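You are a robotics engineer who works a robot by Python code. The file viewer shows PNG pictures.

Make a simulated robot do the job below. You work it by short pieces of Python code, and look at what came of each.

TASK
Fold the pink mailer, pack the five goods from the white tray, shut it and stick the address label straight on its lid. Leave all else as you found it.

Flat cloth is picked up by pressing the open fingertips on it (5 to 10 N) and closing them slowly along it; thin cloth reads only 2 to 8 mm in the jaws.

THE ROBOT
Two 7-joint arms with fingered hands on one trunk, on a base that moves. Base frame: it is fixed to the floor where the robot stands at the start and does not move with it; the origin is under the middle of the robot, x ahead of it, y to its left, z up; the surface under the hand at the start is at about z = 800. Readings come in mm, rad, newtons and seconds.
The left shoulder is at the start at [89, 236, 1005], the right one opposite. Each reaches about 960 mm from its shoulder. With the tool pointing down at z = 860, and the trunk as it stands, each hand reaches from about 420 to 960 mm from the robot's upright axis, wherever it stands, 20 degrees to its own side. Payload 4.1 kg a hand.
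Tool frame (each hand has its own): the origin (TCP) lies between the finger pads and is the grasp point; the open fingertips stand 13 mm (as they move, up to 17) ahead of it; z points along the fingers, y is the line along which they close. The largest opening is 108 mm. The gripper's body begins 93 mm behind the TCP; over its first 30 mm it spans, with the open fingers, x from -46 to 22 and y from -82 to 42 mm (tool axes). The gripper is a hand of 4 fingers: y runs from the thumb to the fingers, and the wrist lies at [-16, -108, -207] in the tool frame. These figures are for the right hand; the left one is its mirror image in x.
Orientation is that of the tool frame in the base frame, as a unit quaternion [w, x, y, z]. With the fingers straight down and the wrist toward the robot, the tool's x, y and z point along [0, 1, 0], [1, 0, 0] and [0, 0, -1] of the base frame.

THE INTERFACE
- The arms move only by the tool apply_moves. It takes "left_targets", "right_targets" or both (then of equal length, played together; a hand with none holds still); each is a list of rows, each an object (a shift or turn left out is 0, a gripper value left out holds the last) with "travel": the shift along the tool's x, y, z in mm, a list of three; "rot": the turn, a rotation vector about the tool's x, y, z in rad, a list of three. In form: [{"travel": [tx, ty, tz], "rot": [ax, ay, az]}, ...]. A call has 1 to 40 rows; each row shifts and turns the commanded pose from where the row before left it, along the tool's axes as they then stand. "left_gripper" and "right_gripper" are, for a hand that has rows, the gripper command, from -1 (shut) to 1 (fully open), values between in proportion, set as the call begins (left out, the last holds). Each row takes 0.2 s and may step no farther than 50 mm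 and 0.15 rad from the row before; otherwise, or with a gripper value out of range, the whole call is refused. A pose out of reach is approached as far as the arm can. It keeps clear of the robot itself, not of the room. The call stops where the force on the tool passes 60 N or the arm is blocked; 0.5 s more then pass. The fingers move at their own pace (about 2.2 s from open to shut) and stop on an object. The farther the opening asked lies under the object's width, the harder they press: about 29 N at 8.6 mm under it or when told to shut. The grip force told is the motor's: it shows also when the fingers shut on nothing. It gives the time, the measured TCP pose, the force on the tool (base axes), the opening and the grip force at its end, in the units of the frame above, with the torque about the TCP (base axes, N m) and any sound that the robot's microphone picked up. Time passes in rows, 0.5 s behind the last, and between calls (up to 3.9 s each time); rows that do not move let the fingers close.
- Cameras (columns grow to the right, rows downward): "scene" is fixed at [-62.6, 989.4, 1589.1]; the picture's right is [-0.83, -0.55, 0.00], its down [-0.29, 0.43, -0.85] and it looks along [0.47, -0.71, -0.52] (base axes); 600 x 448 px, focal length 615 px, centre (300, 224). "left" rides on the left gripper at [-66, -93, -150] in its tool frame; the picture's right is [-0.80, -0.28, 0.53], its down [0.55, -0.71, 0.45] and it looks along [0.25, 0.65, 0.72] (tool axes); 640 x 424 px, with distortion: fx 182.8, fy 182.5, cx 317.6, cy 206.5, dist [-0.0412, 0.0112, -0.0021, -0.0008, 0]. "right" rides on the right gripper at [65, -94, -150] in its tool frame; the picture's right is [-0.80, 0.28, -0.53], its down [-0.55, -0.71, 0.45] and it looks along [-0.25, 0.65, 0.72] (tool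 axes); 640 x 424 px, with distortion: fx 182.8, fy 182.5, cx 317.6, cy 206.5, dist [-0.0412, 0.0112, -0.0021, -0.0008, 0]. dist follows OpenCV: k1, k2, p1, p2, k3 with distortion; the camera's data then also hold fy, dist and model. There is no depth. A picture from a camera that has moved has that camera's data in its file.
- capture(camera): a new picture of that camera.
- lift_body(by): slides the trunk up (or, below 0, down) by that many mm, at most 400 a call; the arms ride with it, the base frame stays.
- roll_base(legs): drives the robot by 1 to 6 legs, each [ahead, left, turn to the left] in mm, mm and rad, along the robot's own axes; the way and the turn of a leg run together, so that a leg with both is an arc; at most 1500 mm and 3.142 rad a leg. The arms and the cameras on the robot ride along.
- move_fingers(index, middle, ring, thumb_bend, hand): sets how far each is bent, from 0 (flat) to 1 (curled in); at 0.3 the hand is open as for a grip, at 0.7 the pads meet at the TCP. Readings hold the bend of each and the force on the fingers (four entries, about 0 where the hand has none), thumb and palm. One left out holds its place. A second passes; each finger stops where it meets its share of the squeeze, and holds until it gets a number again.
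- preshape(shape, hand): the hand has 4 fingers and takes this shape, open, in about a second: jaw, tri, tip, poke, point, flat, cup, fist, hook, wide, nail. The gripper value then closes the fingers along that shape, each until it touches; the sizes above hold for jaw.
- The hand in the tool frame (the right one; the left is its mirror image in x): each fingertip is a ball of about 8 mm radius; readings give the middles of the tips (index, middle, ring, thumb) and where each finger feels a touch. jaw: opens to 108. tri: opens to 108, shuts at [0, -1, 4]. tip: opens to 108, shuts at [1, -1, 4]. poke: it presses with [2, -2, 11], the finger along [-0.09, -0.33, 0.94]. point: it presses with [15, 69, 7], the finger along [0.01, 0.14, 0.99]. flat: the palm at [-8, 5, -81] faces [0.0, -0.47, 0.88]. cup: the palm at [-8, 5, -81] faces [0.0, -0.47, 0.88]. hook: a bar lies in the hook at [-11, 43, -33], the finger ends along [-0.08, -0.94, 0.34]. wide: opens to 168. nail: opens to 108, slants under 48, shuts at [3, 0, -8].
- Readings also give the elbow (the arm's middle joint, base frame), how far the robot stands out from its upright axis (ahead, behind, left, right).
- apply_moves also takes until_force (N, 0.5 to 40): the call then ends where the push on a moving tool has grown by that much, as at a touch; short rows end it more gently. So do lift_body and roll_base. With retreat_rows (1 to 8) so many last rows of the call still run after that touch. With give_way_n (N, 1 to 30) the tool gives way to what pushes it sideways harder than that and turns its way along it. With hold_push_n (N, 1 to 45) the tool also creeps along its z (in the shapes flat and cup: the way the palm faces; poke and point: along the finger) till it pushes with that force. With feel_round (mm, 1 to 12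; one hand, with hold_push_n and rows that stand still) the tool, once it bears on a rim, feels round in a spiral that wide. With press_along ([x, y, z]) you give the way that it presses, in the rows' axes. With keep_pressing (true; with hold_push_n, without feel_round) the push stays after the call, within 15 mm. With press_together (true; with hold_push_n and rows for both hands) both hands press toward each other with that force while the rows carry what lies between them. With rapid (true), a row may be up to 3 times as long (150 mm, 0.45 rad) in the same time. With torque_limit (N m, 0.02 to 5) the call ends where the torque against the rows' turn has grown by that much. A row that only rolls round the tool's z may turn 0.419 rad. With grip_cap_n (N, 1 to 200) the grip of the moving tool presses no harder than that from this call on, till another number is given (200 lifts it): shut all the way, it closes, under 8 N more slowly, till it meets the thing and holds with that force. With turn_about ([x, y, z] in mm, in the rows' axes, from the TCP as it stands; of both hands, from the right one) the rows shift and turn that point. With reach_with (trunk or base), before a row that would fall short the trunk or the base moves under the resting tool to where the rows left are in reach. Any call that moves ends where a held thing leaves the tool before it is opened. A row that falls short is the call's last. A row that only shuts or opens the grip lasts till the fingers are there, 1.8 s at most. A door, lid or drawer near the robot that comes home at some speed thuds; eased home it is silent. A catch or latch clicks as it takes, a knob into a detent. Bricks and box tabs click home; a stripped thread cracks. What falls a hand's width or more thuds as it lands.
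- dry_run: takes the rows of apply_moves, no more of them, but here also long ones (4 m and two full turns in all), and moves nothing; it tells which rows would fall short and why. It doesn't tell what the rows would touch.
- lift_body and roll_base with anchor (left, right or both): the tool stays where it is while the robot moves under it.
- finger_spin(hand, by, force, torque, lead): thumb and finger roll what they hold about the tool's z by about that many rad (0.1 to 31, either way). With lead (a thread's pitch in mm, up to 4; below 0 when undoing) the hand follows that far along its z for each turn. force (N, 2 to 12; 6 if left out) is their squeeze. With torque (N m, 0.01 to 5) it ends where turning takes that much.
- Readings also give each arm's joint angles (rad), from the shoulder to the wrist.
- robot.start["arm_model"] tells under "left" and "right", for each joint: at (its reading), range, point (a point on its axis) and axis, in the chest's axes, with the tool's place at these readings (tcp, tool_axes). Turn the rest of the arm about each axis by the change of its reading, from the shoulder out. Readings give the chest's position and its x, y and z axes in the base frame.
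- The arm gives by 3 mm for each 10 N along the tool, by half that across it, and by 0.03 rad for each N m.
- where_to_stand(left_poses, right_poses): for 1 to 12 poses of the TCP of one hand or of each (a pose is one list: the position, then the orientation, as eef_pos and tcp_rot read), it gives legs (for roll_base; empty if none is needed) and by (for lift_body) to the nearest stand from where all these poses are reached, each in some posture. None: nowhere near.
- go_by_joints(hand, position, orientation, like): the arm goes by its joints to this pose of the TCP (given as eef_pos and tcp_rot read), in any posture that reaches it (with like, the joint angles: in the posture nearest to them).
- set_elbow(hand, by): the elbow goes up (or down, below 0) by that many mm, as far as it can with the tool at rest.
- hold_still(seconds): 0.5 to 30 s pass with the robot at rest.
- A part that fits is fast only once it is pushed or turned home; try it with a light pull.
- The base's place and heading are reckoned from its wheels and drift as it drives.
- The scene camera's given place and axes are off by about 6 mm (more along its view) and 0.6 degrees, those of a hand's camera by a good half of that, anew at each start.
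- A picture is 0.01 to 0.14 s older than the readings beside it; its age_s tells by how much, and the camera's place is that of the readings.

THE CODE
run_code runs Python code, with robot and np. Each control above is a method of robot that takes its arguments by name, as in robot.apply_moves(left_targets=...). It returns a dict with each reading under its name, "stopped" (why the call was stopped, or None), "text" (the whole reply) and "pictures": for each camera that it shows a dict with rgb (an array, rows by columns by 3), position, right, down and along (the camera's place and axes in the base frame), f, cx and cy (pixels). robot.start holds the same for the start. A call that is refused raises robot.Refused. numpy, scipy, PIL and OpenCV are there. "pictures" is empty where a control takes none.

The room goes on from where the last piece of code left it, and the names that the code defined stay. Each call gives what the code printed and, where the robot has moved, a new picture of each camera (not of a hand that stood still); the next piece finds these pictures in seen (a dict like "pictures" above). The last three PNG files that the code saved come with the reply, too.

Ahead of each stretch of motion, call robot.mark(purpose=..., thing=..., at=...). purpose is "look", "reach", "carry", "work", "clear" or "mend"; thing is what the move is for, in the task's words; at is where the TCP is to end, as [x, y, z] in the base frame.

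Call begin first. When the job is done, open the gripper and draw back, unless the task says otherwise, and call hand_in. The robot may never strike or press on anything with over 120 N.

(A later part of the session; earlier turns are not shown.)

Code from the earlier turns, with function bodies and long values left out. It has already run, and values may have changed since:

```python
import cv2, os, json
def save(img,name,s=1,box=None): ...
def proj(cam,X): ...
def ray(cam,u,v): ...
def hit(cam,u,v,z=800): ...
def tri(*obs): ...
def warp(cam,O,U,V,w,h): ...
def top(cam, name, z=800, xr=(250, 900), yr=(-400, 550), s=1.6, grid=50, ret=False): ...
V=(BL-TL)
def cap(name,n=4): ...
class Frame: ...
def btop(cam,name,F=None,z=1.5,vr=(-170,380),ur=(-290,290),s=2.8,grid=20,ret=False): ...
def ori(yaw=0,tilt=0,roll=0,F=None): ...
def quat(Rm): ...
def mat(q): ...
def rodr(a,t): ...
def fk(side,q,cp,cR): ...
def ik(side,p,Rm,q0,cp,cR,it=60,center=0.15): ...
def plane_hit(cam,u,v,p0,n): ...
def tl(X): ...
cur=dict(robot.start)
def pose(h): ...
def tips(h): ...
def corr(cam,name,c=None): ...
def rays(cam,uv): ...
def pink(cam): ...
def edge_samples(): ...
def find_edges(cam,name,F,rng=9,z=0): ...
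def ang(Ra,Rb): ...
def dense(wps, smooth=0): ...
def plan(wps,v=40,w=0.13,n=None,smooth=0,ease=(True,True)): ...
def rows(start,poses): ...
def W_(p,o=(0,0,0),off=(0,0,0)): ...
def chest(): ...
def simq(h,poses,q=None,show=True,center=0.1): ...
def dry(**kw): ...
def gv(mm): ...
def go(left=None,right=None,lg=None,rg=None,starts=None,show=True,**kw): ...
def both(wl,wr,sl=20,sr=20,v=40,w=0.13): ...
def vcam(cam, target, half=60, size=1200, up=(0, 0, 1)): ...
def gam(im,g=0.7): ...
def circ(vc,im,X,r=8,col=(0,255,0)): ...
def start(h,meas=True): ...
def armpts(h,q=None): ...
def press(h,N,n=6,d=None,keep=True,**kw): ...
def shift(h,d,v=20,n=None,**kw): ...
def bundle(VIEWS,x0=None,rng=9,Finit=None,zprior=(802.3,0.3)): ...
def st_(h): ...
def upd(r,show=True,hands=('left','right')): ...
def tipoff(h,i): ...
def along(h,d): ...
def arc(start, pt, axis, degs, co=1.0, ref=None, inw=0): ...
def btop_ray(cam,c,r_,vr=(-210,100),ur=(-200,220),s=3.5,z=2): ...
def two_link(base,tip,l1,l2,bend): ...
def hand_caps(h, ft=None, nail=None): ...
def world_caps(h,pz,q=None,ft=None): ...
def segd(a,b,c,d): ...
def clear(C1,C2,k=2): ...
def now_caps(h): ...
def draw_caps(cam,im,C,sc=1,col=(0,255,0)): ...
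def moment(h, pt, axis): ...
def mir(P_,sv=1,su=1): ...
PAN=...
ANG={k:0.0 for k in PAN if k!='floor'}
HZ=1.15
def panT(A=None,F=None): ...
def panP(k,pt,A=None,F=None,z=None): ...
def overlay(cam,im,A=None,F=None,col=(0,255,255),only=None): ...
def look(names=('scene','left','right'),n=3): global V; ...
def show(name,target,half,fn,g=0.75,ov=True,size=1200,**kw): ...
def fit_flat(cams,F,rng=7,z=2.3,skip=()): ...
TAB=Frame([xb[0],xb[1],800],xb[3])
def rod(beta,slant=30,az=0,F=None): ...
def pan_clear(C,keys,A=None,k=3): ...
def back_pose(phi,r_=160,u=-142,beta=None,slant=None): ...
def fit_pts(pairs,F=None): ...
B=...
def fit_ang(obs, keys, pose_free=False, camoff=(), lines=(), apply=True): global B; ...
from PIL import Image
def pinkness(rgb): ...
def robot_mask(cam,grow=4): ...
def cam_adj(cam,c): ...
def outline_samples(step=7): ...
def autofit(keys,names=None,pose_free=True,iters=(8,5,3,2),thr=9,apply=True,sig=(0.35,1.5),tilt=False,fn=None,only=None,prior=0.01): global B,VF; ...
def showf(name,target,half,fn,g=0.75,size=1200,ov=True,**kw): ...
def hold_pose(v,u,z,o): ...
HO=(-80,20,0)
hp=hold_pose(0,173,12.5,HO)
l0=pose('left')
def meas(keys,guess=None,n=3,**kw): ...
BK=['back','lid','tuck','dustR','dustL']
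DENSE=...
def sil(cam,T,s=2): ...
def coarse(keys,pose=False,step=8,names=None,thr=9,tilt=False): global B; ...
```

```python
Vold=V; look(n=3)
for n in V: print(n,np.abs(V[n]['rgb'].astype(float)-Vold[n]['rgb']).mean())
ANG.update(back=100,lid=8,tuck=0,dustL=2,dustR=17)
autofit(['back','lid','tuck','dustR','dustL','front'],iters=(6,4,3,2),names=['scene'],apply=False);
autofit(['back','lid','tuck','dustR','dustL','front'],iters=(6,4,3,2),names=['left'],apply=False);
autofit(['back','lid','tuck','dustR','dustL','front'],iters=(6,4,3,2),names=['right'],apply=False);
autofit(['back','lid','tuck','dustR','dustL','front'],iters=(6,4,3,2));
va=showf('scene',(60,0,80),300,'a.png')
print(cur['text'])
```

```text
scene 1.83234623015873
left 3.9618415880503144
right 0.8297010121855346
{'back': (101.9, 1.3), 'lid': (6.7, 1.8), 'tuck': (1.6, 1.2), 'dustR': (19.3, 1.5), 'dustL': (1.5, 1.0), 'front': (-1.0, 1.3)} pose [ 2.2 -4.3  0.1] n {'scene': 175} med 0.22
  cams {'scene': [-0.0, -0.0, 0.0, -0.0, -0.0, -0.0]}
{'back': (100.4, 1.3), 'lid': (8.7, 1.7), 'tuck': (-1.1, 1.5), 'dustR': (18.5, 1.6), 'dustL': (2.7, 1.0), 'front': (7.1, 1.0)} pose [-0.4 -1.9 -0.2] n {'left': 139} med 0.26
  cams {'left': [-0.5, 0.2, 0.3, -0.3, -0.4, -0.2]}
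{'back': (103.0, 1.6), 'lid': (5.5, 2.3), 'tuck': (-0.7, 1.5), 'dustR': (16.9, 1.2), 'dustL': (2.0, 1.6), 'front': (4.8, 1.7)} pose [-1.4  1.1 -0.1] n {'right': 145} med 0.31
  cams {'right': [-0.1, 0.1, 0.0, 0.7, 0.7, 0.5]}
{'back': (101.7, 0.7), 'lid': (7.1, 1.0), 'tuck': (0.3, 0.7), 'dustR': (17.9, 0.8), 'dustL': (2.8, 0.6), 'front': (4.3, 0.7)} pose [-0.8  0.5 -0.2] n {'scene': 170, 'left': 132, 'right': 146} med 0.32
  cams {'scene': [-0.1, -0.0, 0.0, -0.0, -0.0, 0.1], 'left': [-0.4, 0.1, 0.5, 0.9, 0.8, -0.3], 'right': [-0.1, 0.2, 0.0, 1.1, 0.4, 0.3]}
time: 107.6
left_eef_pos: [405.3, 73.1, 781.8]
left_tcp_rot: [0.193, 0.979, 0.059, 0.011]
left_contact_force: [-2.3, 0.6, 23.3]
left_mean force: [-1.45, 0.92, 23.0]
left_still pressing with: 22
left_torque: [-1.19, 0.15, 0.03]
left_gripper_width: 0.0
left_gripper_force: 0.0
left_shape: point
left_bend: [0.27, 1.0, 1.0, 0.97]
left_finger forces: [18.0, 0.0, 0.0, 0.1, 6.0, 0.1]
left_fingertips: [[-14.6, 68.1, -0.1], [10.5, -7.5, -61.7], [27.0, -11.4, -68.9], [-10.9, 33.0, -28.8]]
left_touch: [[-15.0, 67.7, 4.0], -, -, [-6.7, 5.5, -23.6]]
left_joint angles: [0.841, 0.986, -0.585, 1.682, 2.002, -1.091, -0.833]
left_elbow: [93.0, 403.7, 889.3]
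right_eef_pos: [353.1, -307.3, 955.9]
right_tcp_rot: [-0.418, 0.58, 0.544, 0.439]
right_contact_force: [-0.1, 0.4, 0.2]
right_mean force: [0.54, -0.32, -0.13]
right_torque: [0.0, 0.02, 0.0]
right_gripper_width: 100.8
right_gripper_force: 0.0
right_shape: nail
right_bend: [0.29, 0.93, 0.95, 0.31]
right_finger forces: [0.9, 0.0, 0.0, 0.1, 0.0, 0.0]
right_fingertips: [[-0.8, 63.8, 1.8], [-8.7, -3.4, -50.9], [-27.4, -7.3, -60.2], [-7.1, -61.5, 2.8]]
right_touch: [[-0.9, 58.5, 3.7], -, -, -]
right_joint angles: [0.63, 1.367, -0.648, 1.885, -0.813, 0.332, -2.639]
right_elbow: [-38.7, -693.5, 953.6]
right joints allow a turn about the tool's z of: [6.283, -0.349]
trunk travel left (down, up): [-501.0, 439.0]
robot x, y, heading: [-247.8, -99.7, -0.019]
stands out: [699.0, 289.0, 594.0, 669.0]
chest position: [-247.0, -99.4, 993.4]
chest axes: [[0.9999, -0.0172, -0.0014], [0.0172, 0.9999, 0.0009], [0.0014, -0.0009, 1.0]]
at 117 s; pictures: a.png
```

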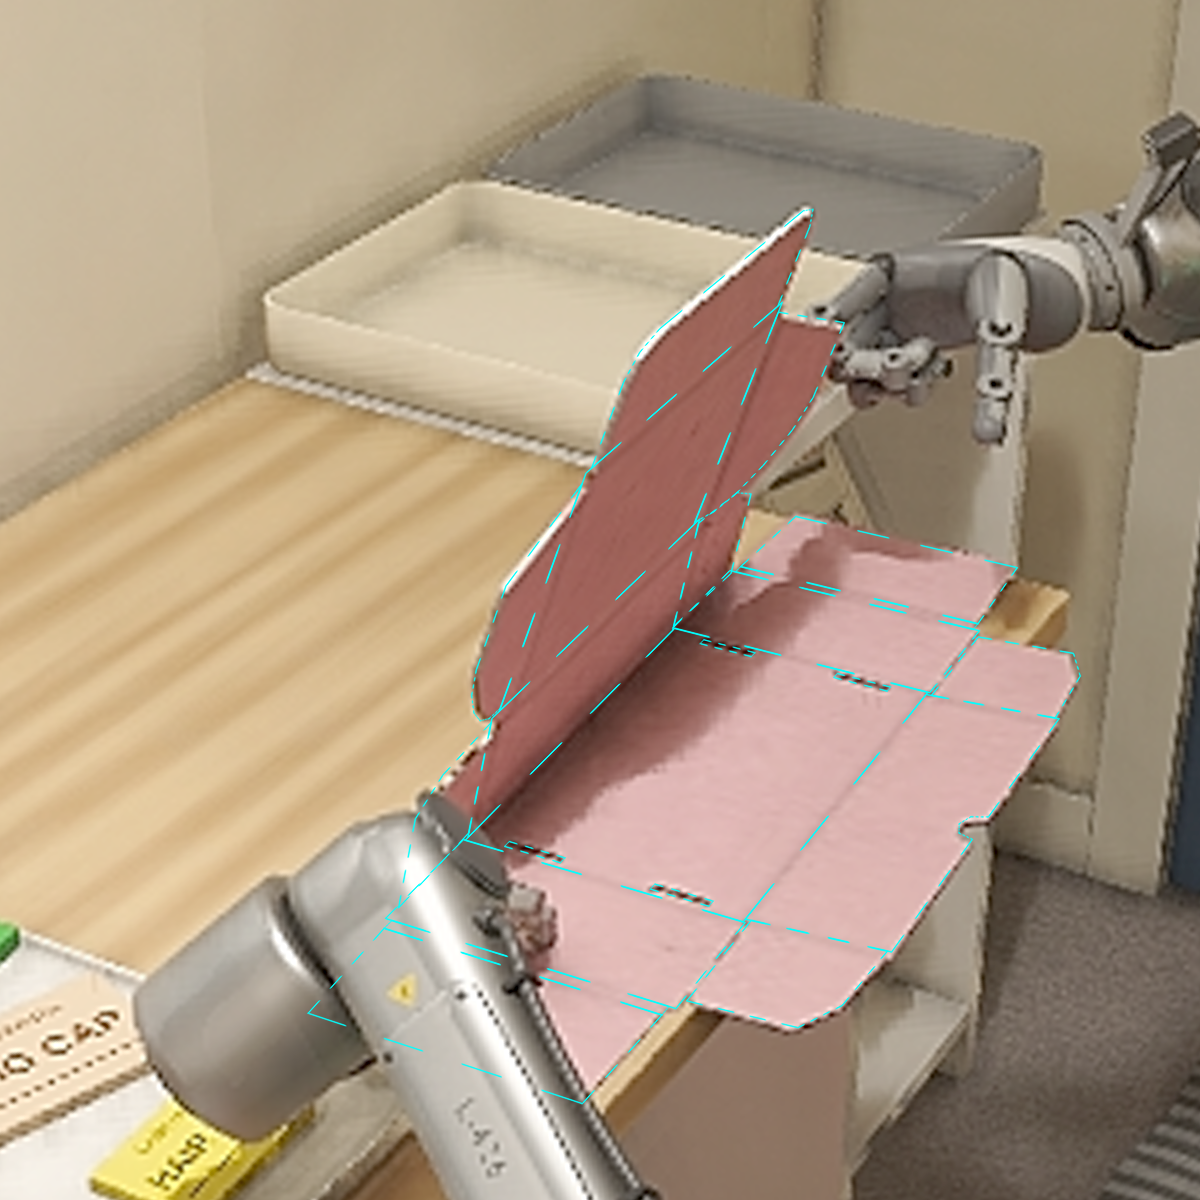

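```python
fr=[]
for i in range(5):
    r=robot.capture(camera='scene'); fr.append(r['pictures']['scene']['rgb'].astype(float)); print(r.get('time'),r['pictures']['scene'].get('age_s'),r.get('right_fingertips'),r.get('right_finger forces'),r.get('left_finger forces'),r.get('left_eef_pos'))
crop=lambda a:cv2.resize(np.clip(a[100:310,340:510],0,255).astype(np.uint8),None,fx=3,fy=3,interpolation=cv2.INTER_CUBIC)
Image.fromarray(np.hstack([crop(128+2*(f-fr[0])) for f in fr[1::2]]+[crop(128+2*(Vold['scene']['rgb']-fr[0]))])).save('a.png')
```

```text
None 0.019 None None None None
None 0.036 None None None None
None 0.034 None None None None
None 0.021 None None None None
None 0.029 None None None None
at 121 s; pictures: a.png
```

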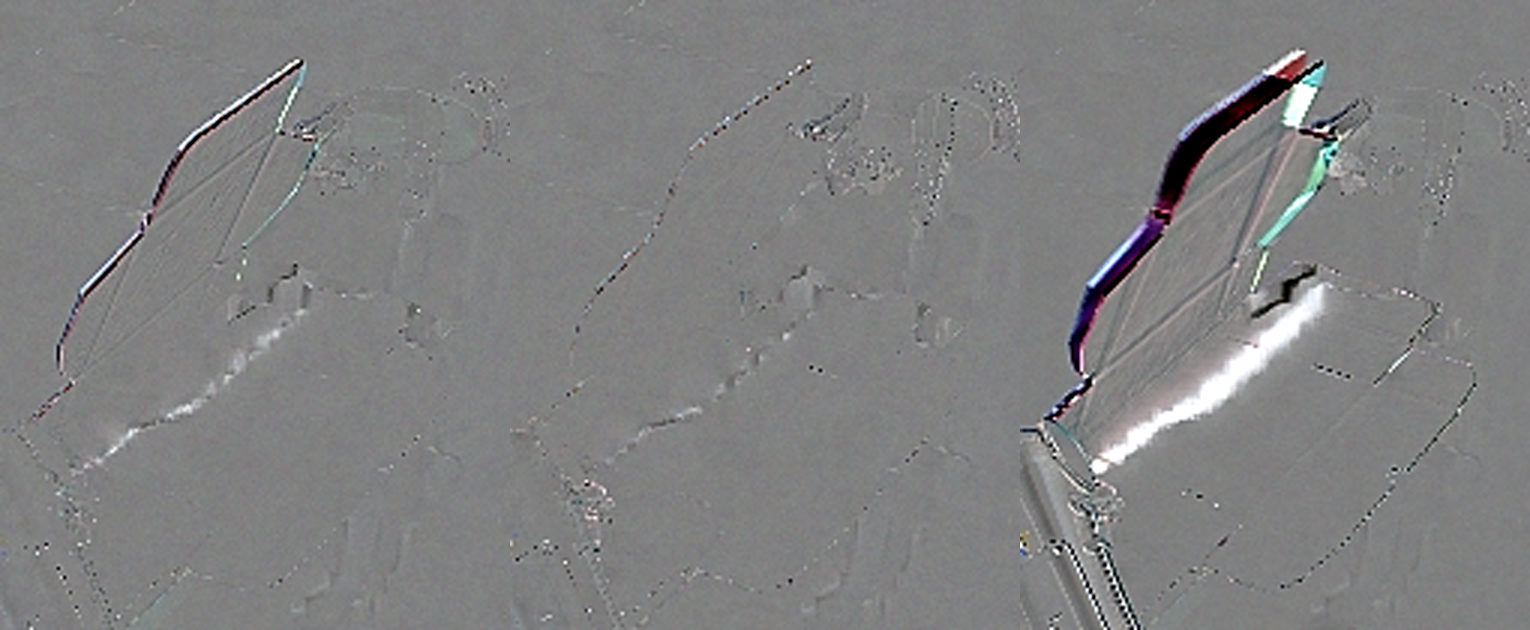

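```python
C=now_caps('left')
for a in (110,125,140,150,160): print(a,pan_clear(C,['dustL','eBL','lid'],dict(ANG,back=a,lid=10,dustL=3),2))
ps=[back_pose(p,160,-140) for p in (116,126,136,146,155,161,164)]
out=simq('right',ps); dry(right=ps)
for p,o,pz in zip((116,126,136,146,155,161,164),out,ps):
    C=world_caps('right',pz,o[0]); A_=dict(ANG,back=p-9,lid=8,dustR=19)
    print(p,np.round(B.inv(pz[0])),pan_clear(C,['eBR','lid','tuck','outR','inR','eFR','front'],A_,2),'min z',round(min(min(a[2],b[2])-r_ for a,b,r_,n in C[:-2])-800))
```

```text
110 [(46, 'idx1', 'eBL'), (46, 'idx2', 'eBL')]
125 [(32, 'idx2', 'eBL'), (33, 'idx1', 'eBL')]
140 [(18, 'idx2', 'eBL'), (19, 'idx3', 'eBL')]
150 [(9, 'idx2', 'eBL'), (11, 'idx3', 'eBL')]
160 [(6, 'idx2', 'eBL'), (6, 'idx3', 'eBL')]
right max err 0.0 min margin 0.43 q [ 0.06  1.05 -0.12  2.08 -1.35  0.53 -2.44] elbow [-142. -670.  800.] min elbow z 800
every row is in reach
right fingertips at the last pose, as now bent (base frame): [[295.0, -297.0, 854.0], [238.0, -350.0, 858.0], [234.0, -363.0, 844.0], [184.0, -295.0, 847.0]]
116 [ -44. -143.  150.] [(26, 'idx3', 'lid'), (45, 'idx2', 'lid')] min z 70
126 [ -69. -143.  137.] [(26, 'idx3', 'lid'), (45, 'idx2', 'lid')] min z 57
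136 [ -91. -143.  120.] [(26, 'idx3', 'lid'), (45, 'idx2', 'lid')] min z 38
146 [-110. -143.   99.] [(26, 'idx3', 'lid'), (45, 'idx2', 'lid')] min z 13
155 [-123. -143.   78.] [(26, 'idx3', 'lid'), (45, 'idx2', 'lid')] min z -14
161 [-131. -143.   63.] [(26, 'idx3', 'lid'), (29, 'ring1', 'eFR')] min z -37
164 [-134. -143.   55.] [(21, 'ring1', 'eFR'), (23, 'ring2', 'eFR')] min z -51
at 123 s; pictures: scene
```

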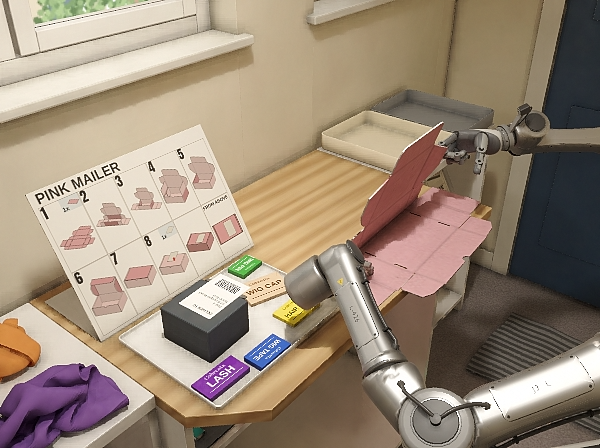

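```python
robot.mark(purpose='work',thing='pink mailer',at=[float(a) for a in back_pose(160,160,-140)[0]])
r=go(right=[back_pose(p,160,-140) for p in (115,124,135,146,154,159,160,160,160)])
ANG.update(back=150,lid=9,dustR=19,front=2); look(n=2); coarse(['back','lid'],step=4); autofit(BK,iters=(5,3,2));
va=showf('scene',(0,0,50),300,'a.png'); vb=showf('left',(-20,0,50),330,'b.png')
```

```text
t 126.3 stopped: None | 
  right box [-130.3 -143.7   65.3] F [ 2.5 -1.8  2.7] w 98.9 g 0.0 ff [3.4, 0.0, 0.1, 0.0, 0.1, 0.1]
  tips [[-76.6, -138.9, 64.3], [-191.7, -142.5, 57.2]] touch [[-5.0, 56.0, 10.3], None, None, None] [[-74.2, -135.3, 58.4]] mean [ 2.41 -1.42  2.55]
   right rows 9 meas-aim [-0.6 -0.3 -0.5] deg 0.7
coarse [137.  27.]
{'back': (138.1, 0.4), 'lid': (28.3, 0.7), 'tuck': (-6.1, 1.4), 'dustR': (27.6, 1.3), 'dustL': (2.7, 0.9)} pose [-0.6  0.5 -0.6] n {'scene': 166, 'left': 137, 'right': 156} med 0.36
  cams {'scene': [-0.1, 0.0, -0.0, -0.0, -0.0, 0.1], 'left': [-0.3, -0.3, 0.0, 0.4, 0.7, 0.0], 'right': [-0.3, 0.4, -0.2, 0.8, 1.0, 0.2]}
at 129 s; pictures: scene, right, left, a.png, b.png
```

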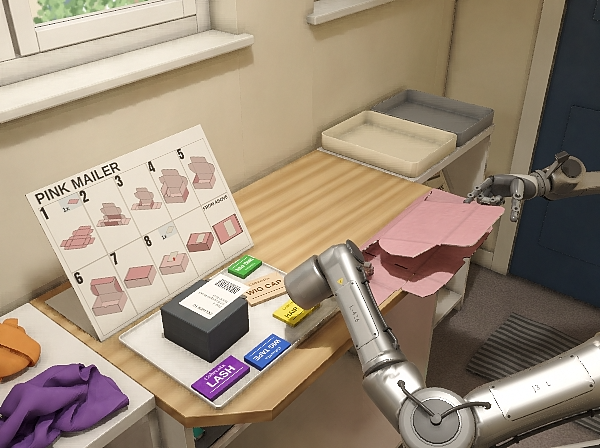

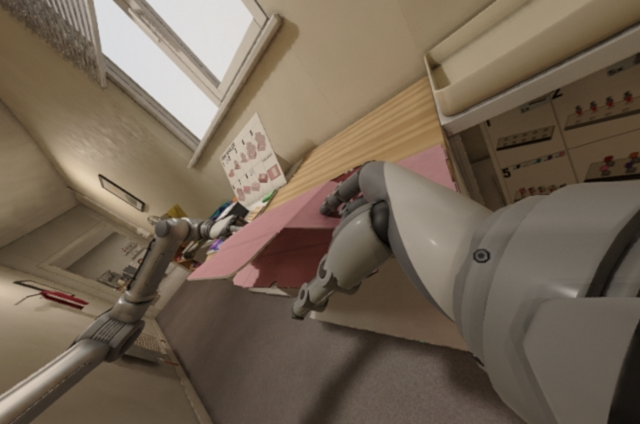

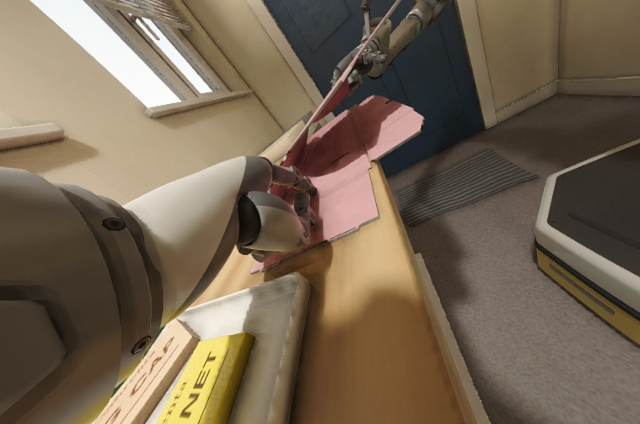

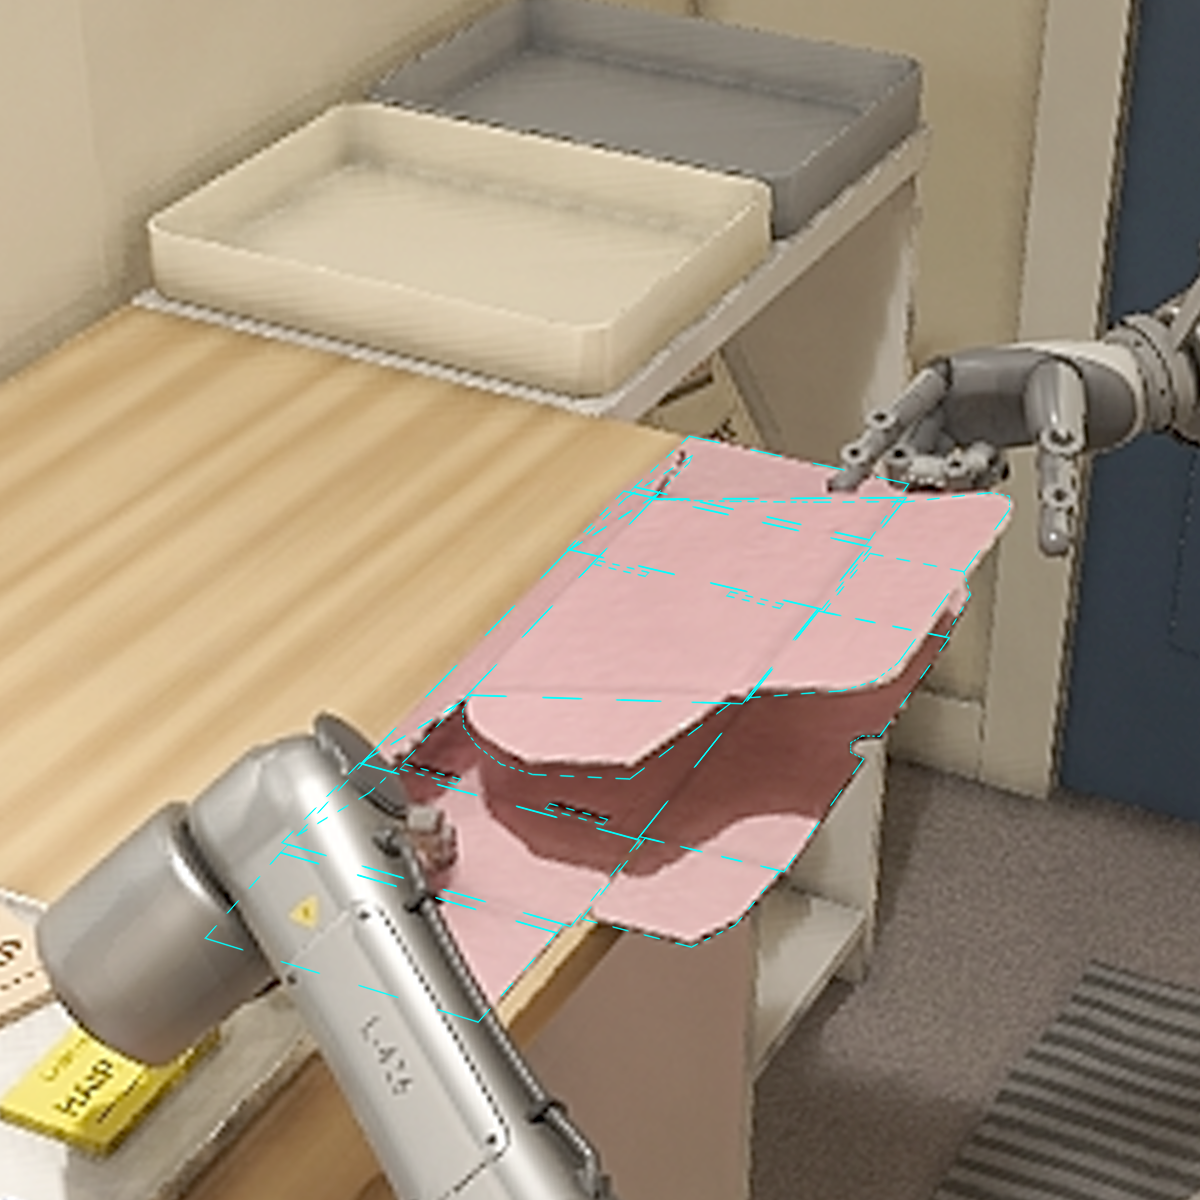

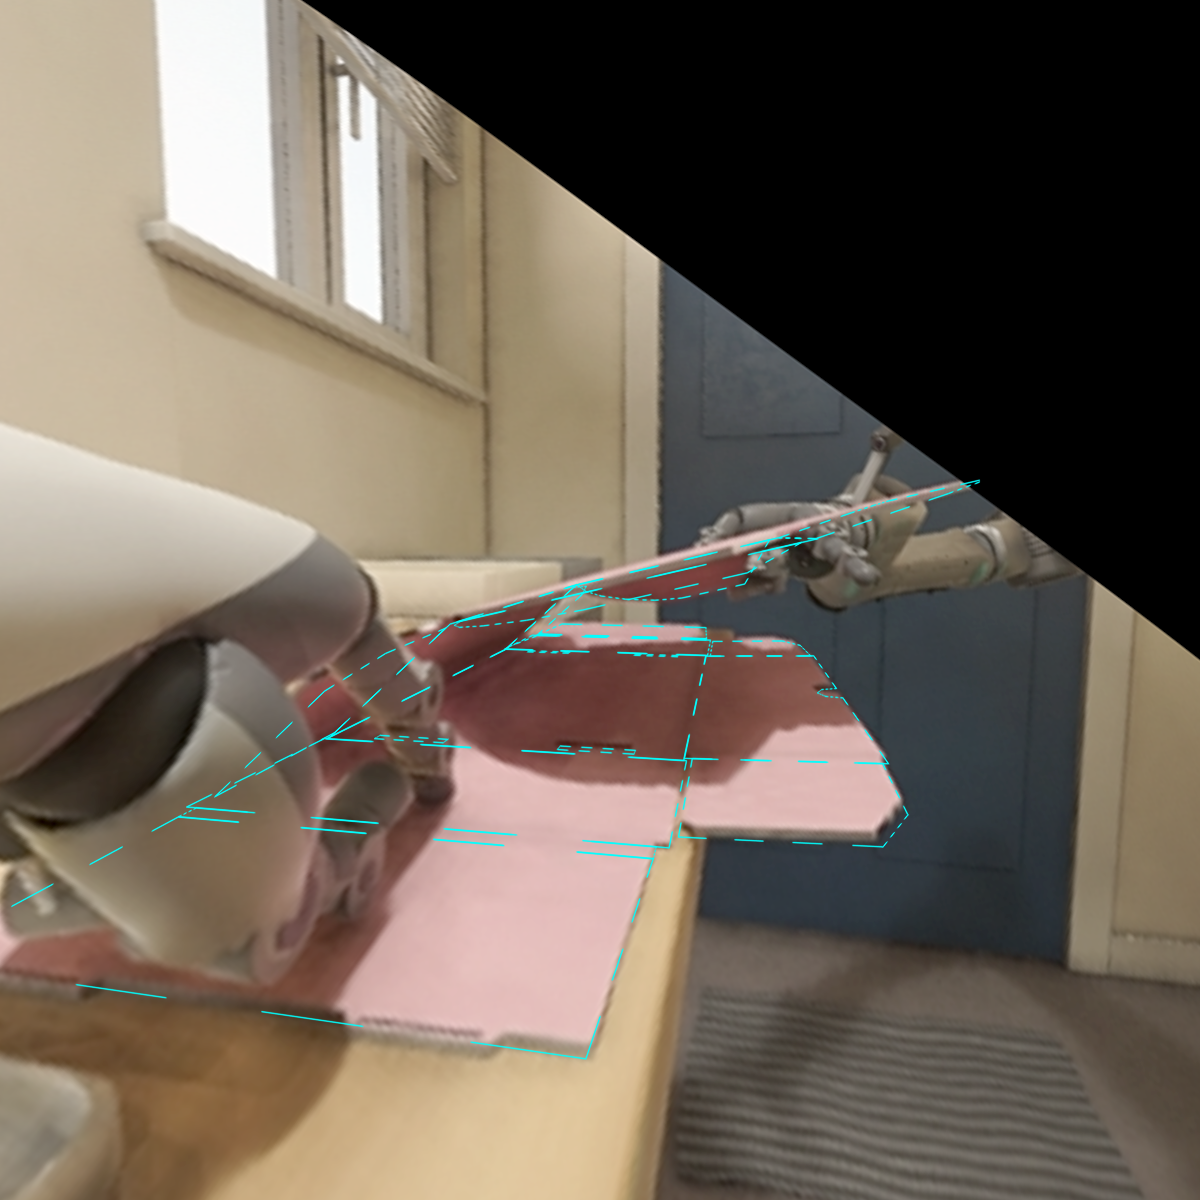

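```python
r=robot.hold_still(seconds=1); upd(r); moment('right',(74,0,1.2),(0,-1,0)); print(cur['left_finger forces'])
robot.mark(purpose='work',thing='pink mailer',at=[float(a) for a in back_pose(125,160,-140)[0]])
r=go(right=[back_pose(p,160,-140) for p in (155,145,134,127,125,125,125,125)]); moment('right',(74,0,1.2),(0,-1,0))
ANG.update(back=117,lid=9,dustR=15,tuck=0); look(n=2); coarse(['back','lid'],step=4); autofit(BK,iters=(5,3,2)); print(pan_clear(now_caps('right'),['dustR','lid'],k=3))
va=showf('scene',(0,0,80),300,'a.png'); vb=showf('left',(-20,0,80),330,'b.png')
```

```text
t 132.1 stopped: None | 
  left box [  2.8 237.3 -18.5] F [-1.1  0.2 22.2] w 0.0 g 0.2 ff [20.6, 0.0, 0.1, 0.0, 1.4, 0.0]
  right box [-128.  -145.6   65.2] F [ 2.1 -3.4  2.1] w 99.7 g 0.1 ff [3.0, 0.0, 0.1, 0.0, 0.0, 0.1]
  tips [[-0.2, 172.8, 7.2], [-4.4, 215.5, 21.6]] touch [[-14.8, 66.1, 4.3], None, None, [-2.7, 1.7, -30.3]] [[0.1, 173.0, 3.0], [-1.5, 246.8, 10.1]] mean [-0.66 -0.36 21.4 ]
  tips [[-75.5, -140.3, 64.2], [-189.5, -145.0, 57.2]] touch [[-5.5, 54.3, 10.3], None, None, None] [[-73.7, -136.7, 57.6]] mean [ 0.95 -1.97  2.1 ]
   r 158.1 ang 20.9 M 0.364 radial -0.1
[20.6, 0.0, 0.1, 0.0, 1.4, 0.0]
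t 134.2 stopped: None | 
  right box [ -66.5 -142.2  139.7] F [-0.5 -0.3  0.3] w 105.0 g 0.1 ff [0.5, 0.1, 0.1, 0.1, 0.0, 0.0]
  tips [[-5.9, -139.2, 138.6], [-128.0, -141.6, 132.1]] touch [[-3.8, 56.2, 6.2], None, None, None] [[-10.4, -136.9, 134.4]] mean [ 0.43 -0.64  0.21]
   right rows 8 meas-aim [-0.2  1.2  1.2] deg 0.32
   r 157.7 ang 57.7 M 0.076 radial -0.1
coarse [109.5  18.2]
{'back': (107.4, 0.4), 'lid': (20.9, 0.5), 'tuck': (0.4, 0.6), 'dustR': (19.7, 0.7), 'dustL': (3.2, 0.5)} pose [0.8 0.4 0.5] n {'scene': 242, 'left': 124, 'right': 146} med 0.24
  cams {'scene': [0.0, -0.0, 0.1, -0.0, -0.0, 0.0], 'left': [-0.3, 0.1, -0.1, 0.4, 0.3, -0.1], 'right': [0.0, 0.1, -0.0, 0.3, 0.2, 0.1]}
[(-3, 'idx3', 'dustR'), (3, 'mid1', 'dustR'), (4, 'mid2', 'dustR')]
at 134 s; pictures: scene, right, a.png, b.png
```

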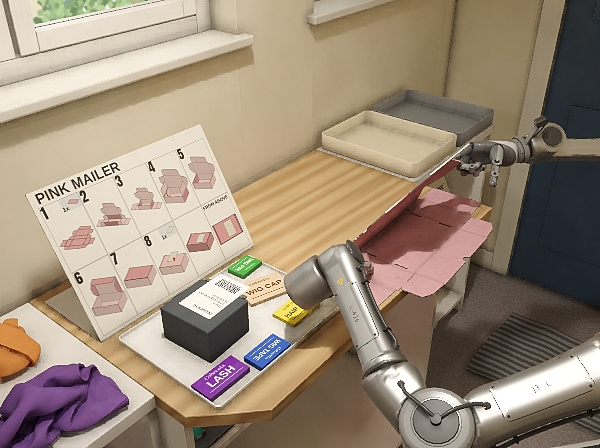

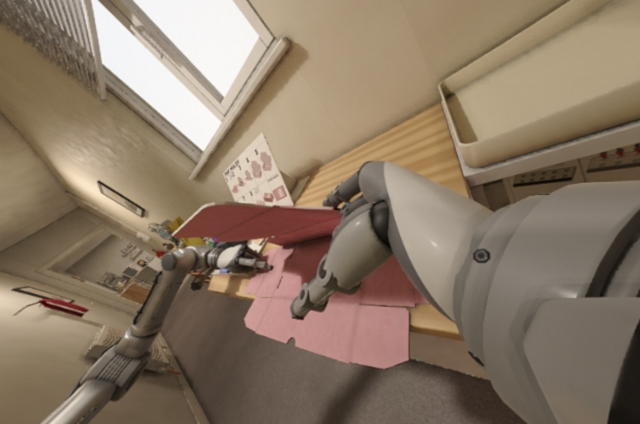

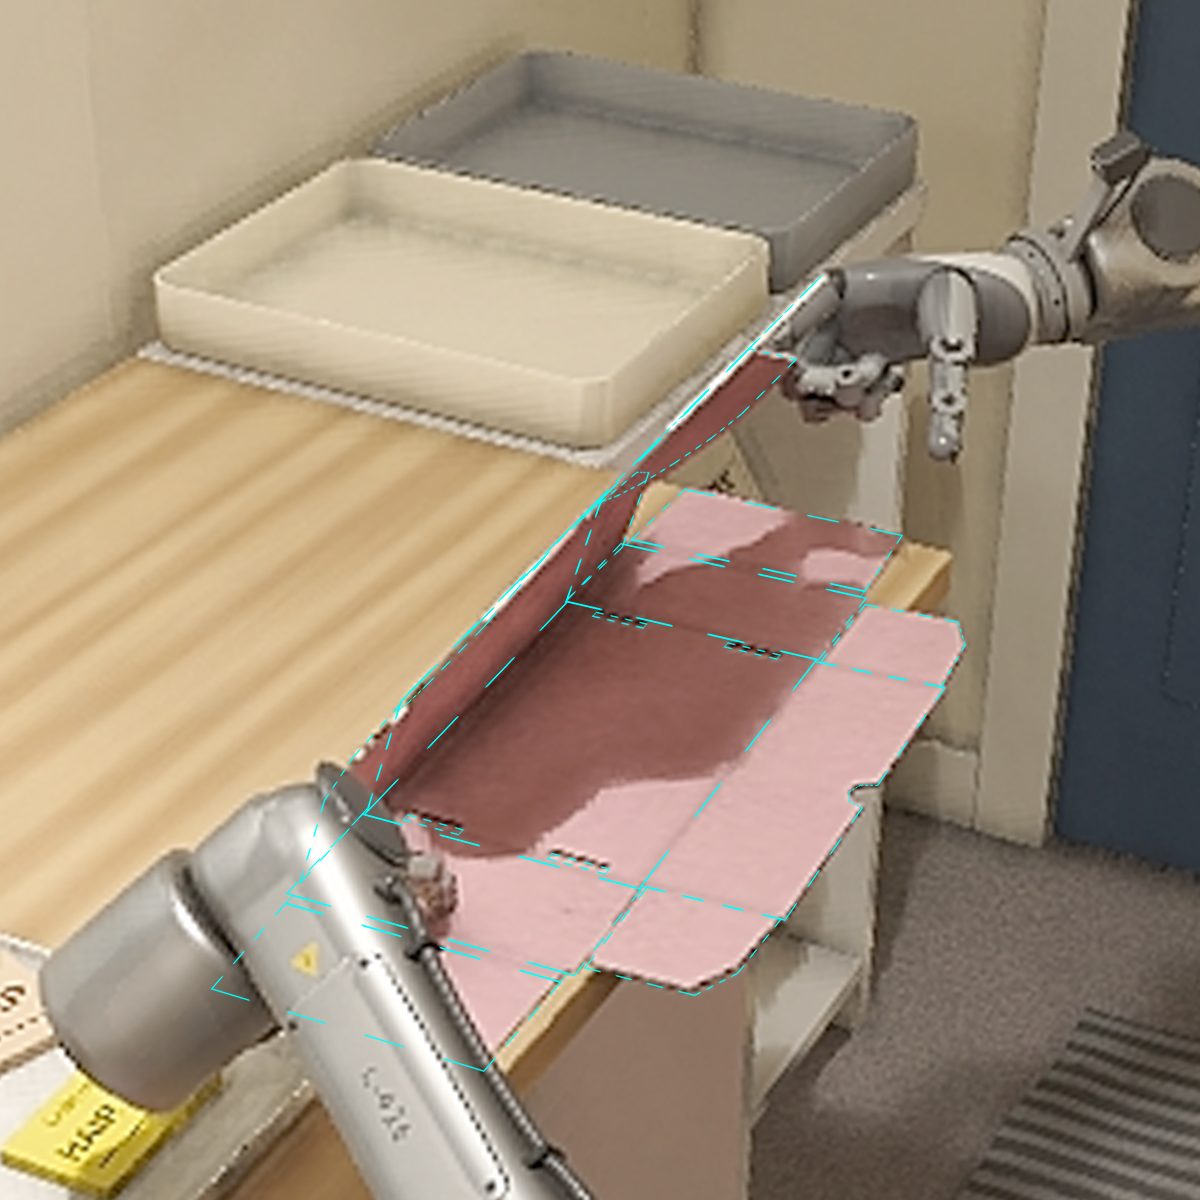

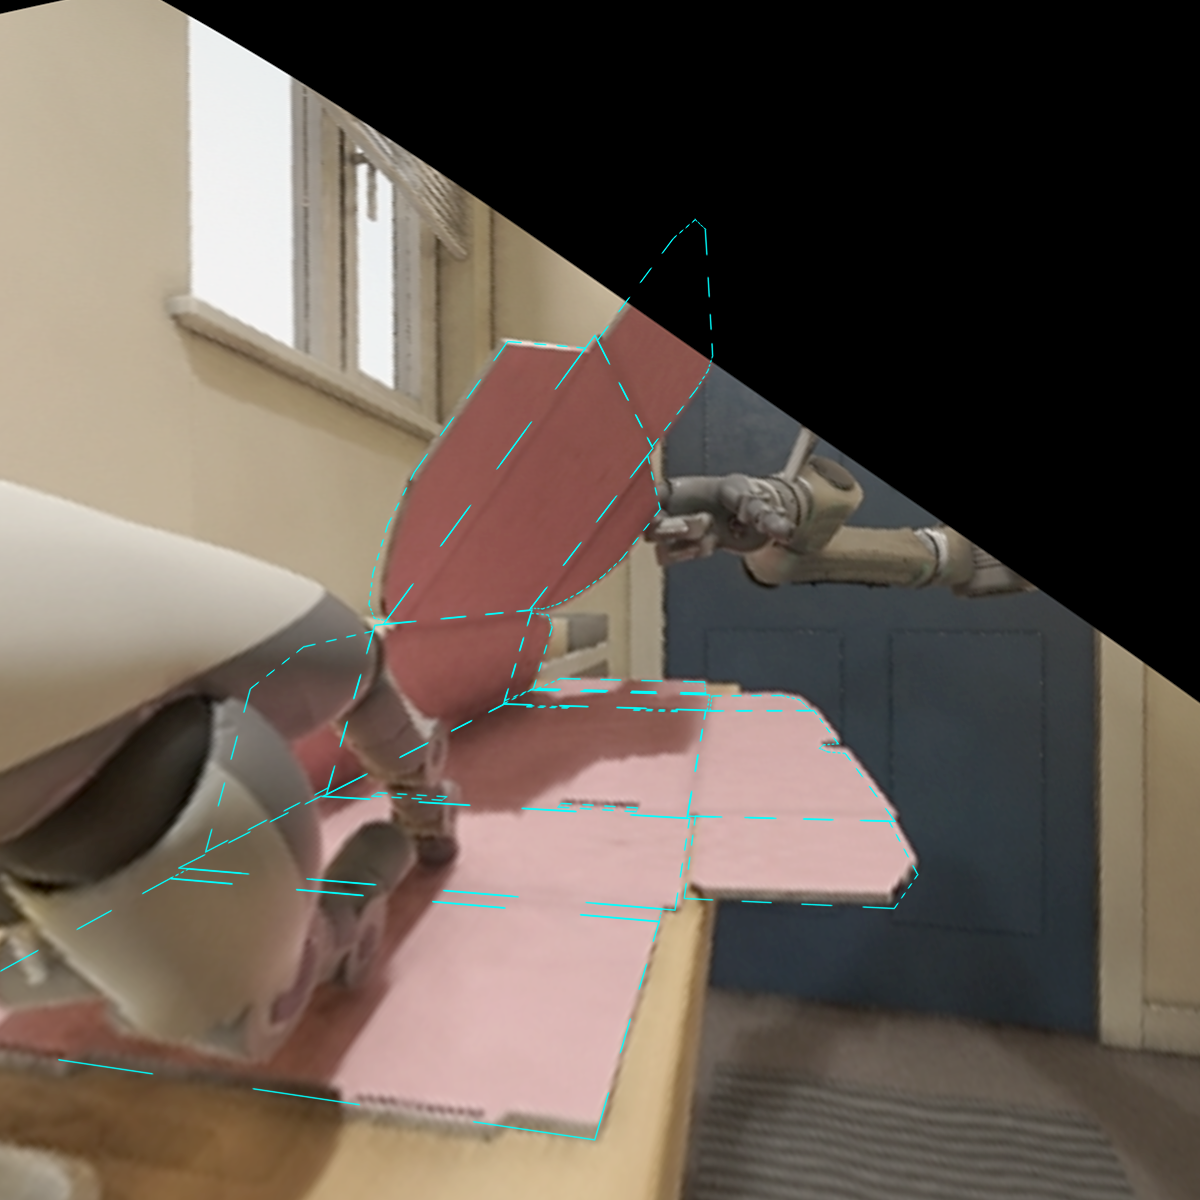

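```python
robot.mark(purpose='work',thing='pink mailer',at=[float(a) for a in back_pose(92,160,-141)[0]])
r=go(right=[back_pose(p,160,-141) for p in (120,111,101,94,92,92,92,92)]); moment('right',(74,0,1.2),(0,-1,0))
ANG.update(back=80,lid=17,dustR=15,tuck=0); look(n=2); coarse(['back','lid'],step=4); autofit(BK,iters=(5,3,2)); print(pan_clear(now_caps('right'),['dustR','lid'],k=3))
va=showf('scene',(40,0,80),300,'a.png'); vb=showf('left',(20,0,80),330,'b.png')
```

```text
t 135.9 stopped: None | 
  right box [  23.2 -143.4  164.6] F [0.7 0.6 0.4] w 104.7 g 0.0 ff [0.2, 0.1, 0.0, 0.1, 0.0, 0.0]
  tips [[83.7, -142.1, 159.7], [-38.6, -141.3, 160.9]] touch None [] mean [ 0.24 -0.02  0.29]
   right rows 8 meas-aim [ 1.4 -0.  -0.9] deg 0.19
coarse [78.5 15.5]
{'back': (76.5, 0.7), 'lid': (17.8, 0.9), 'tuck': (-0.4, 0.7), 'dustR': (16.7, 0.8), 'dustL': (2.7, 0.6)} pose [-1.5 -2.5 -0.2] n {'scene': 187, 'left': 167, 'right': 129} med 0.25
  cams {'scene': [-0.0, 0.1, 0.0, -0.0, 0.0, 0.1], 'left': [-0.1, 0.2, 0.1, 0.5, 0.1, -0.4], 'right': [-0.1, 0.1, -0.2, 0.7, 0.1, 0.4]}
[(1, 'idx3', 'dustR'), (3, 'mid1', 'dustR'), (4, 'mid2', 'dustR')]
at 136 s; pictures: scene, right, left, a.png, b.png
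```

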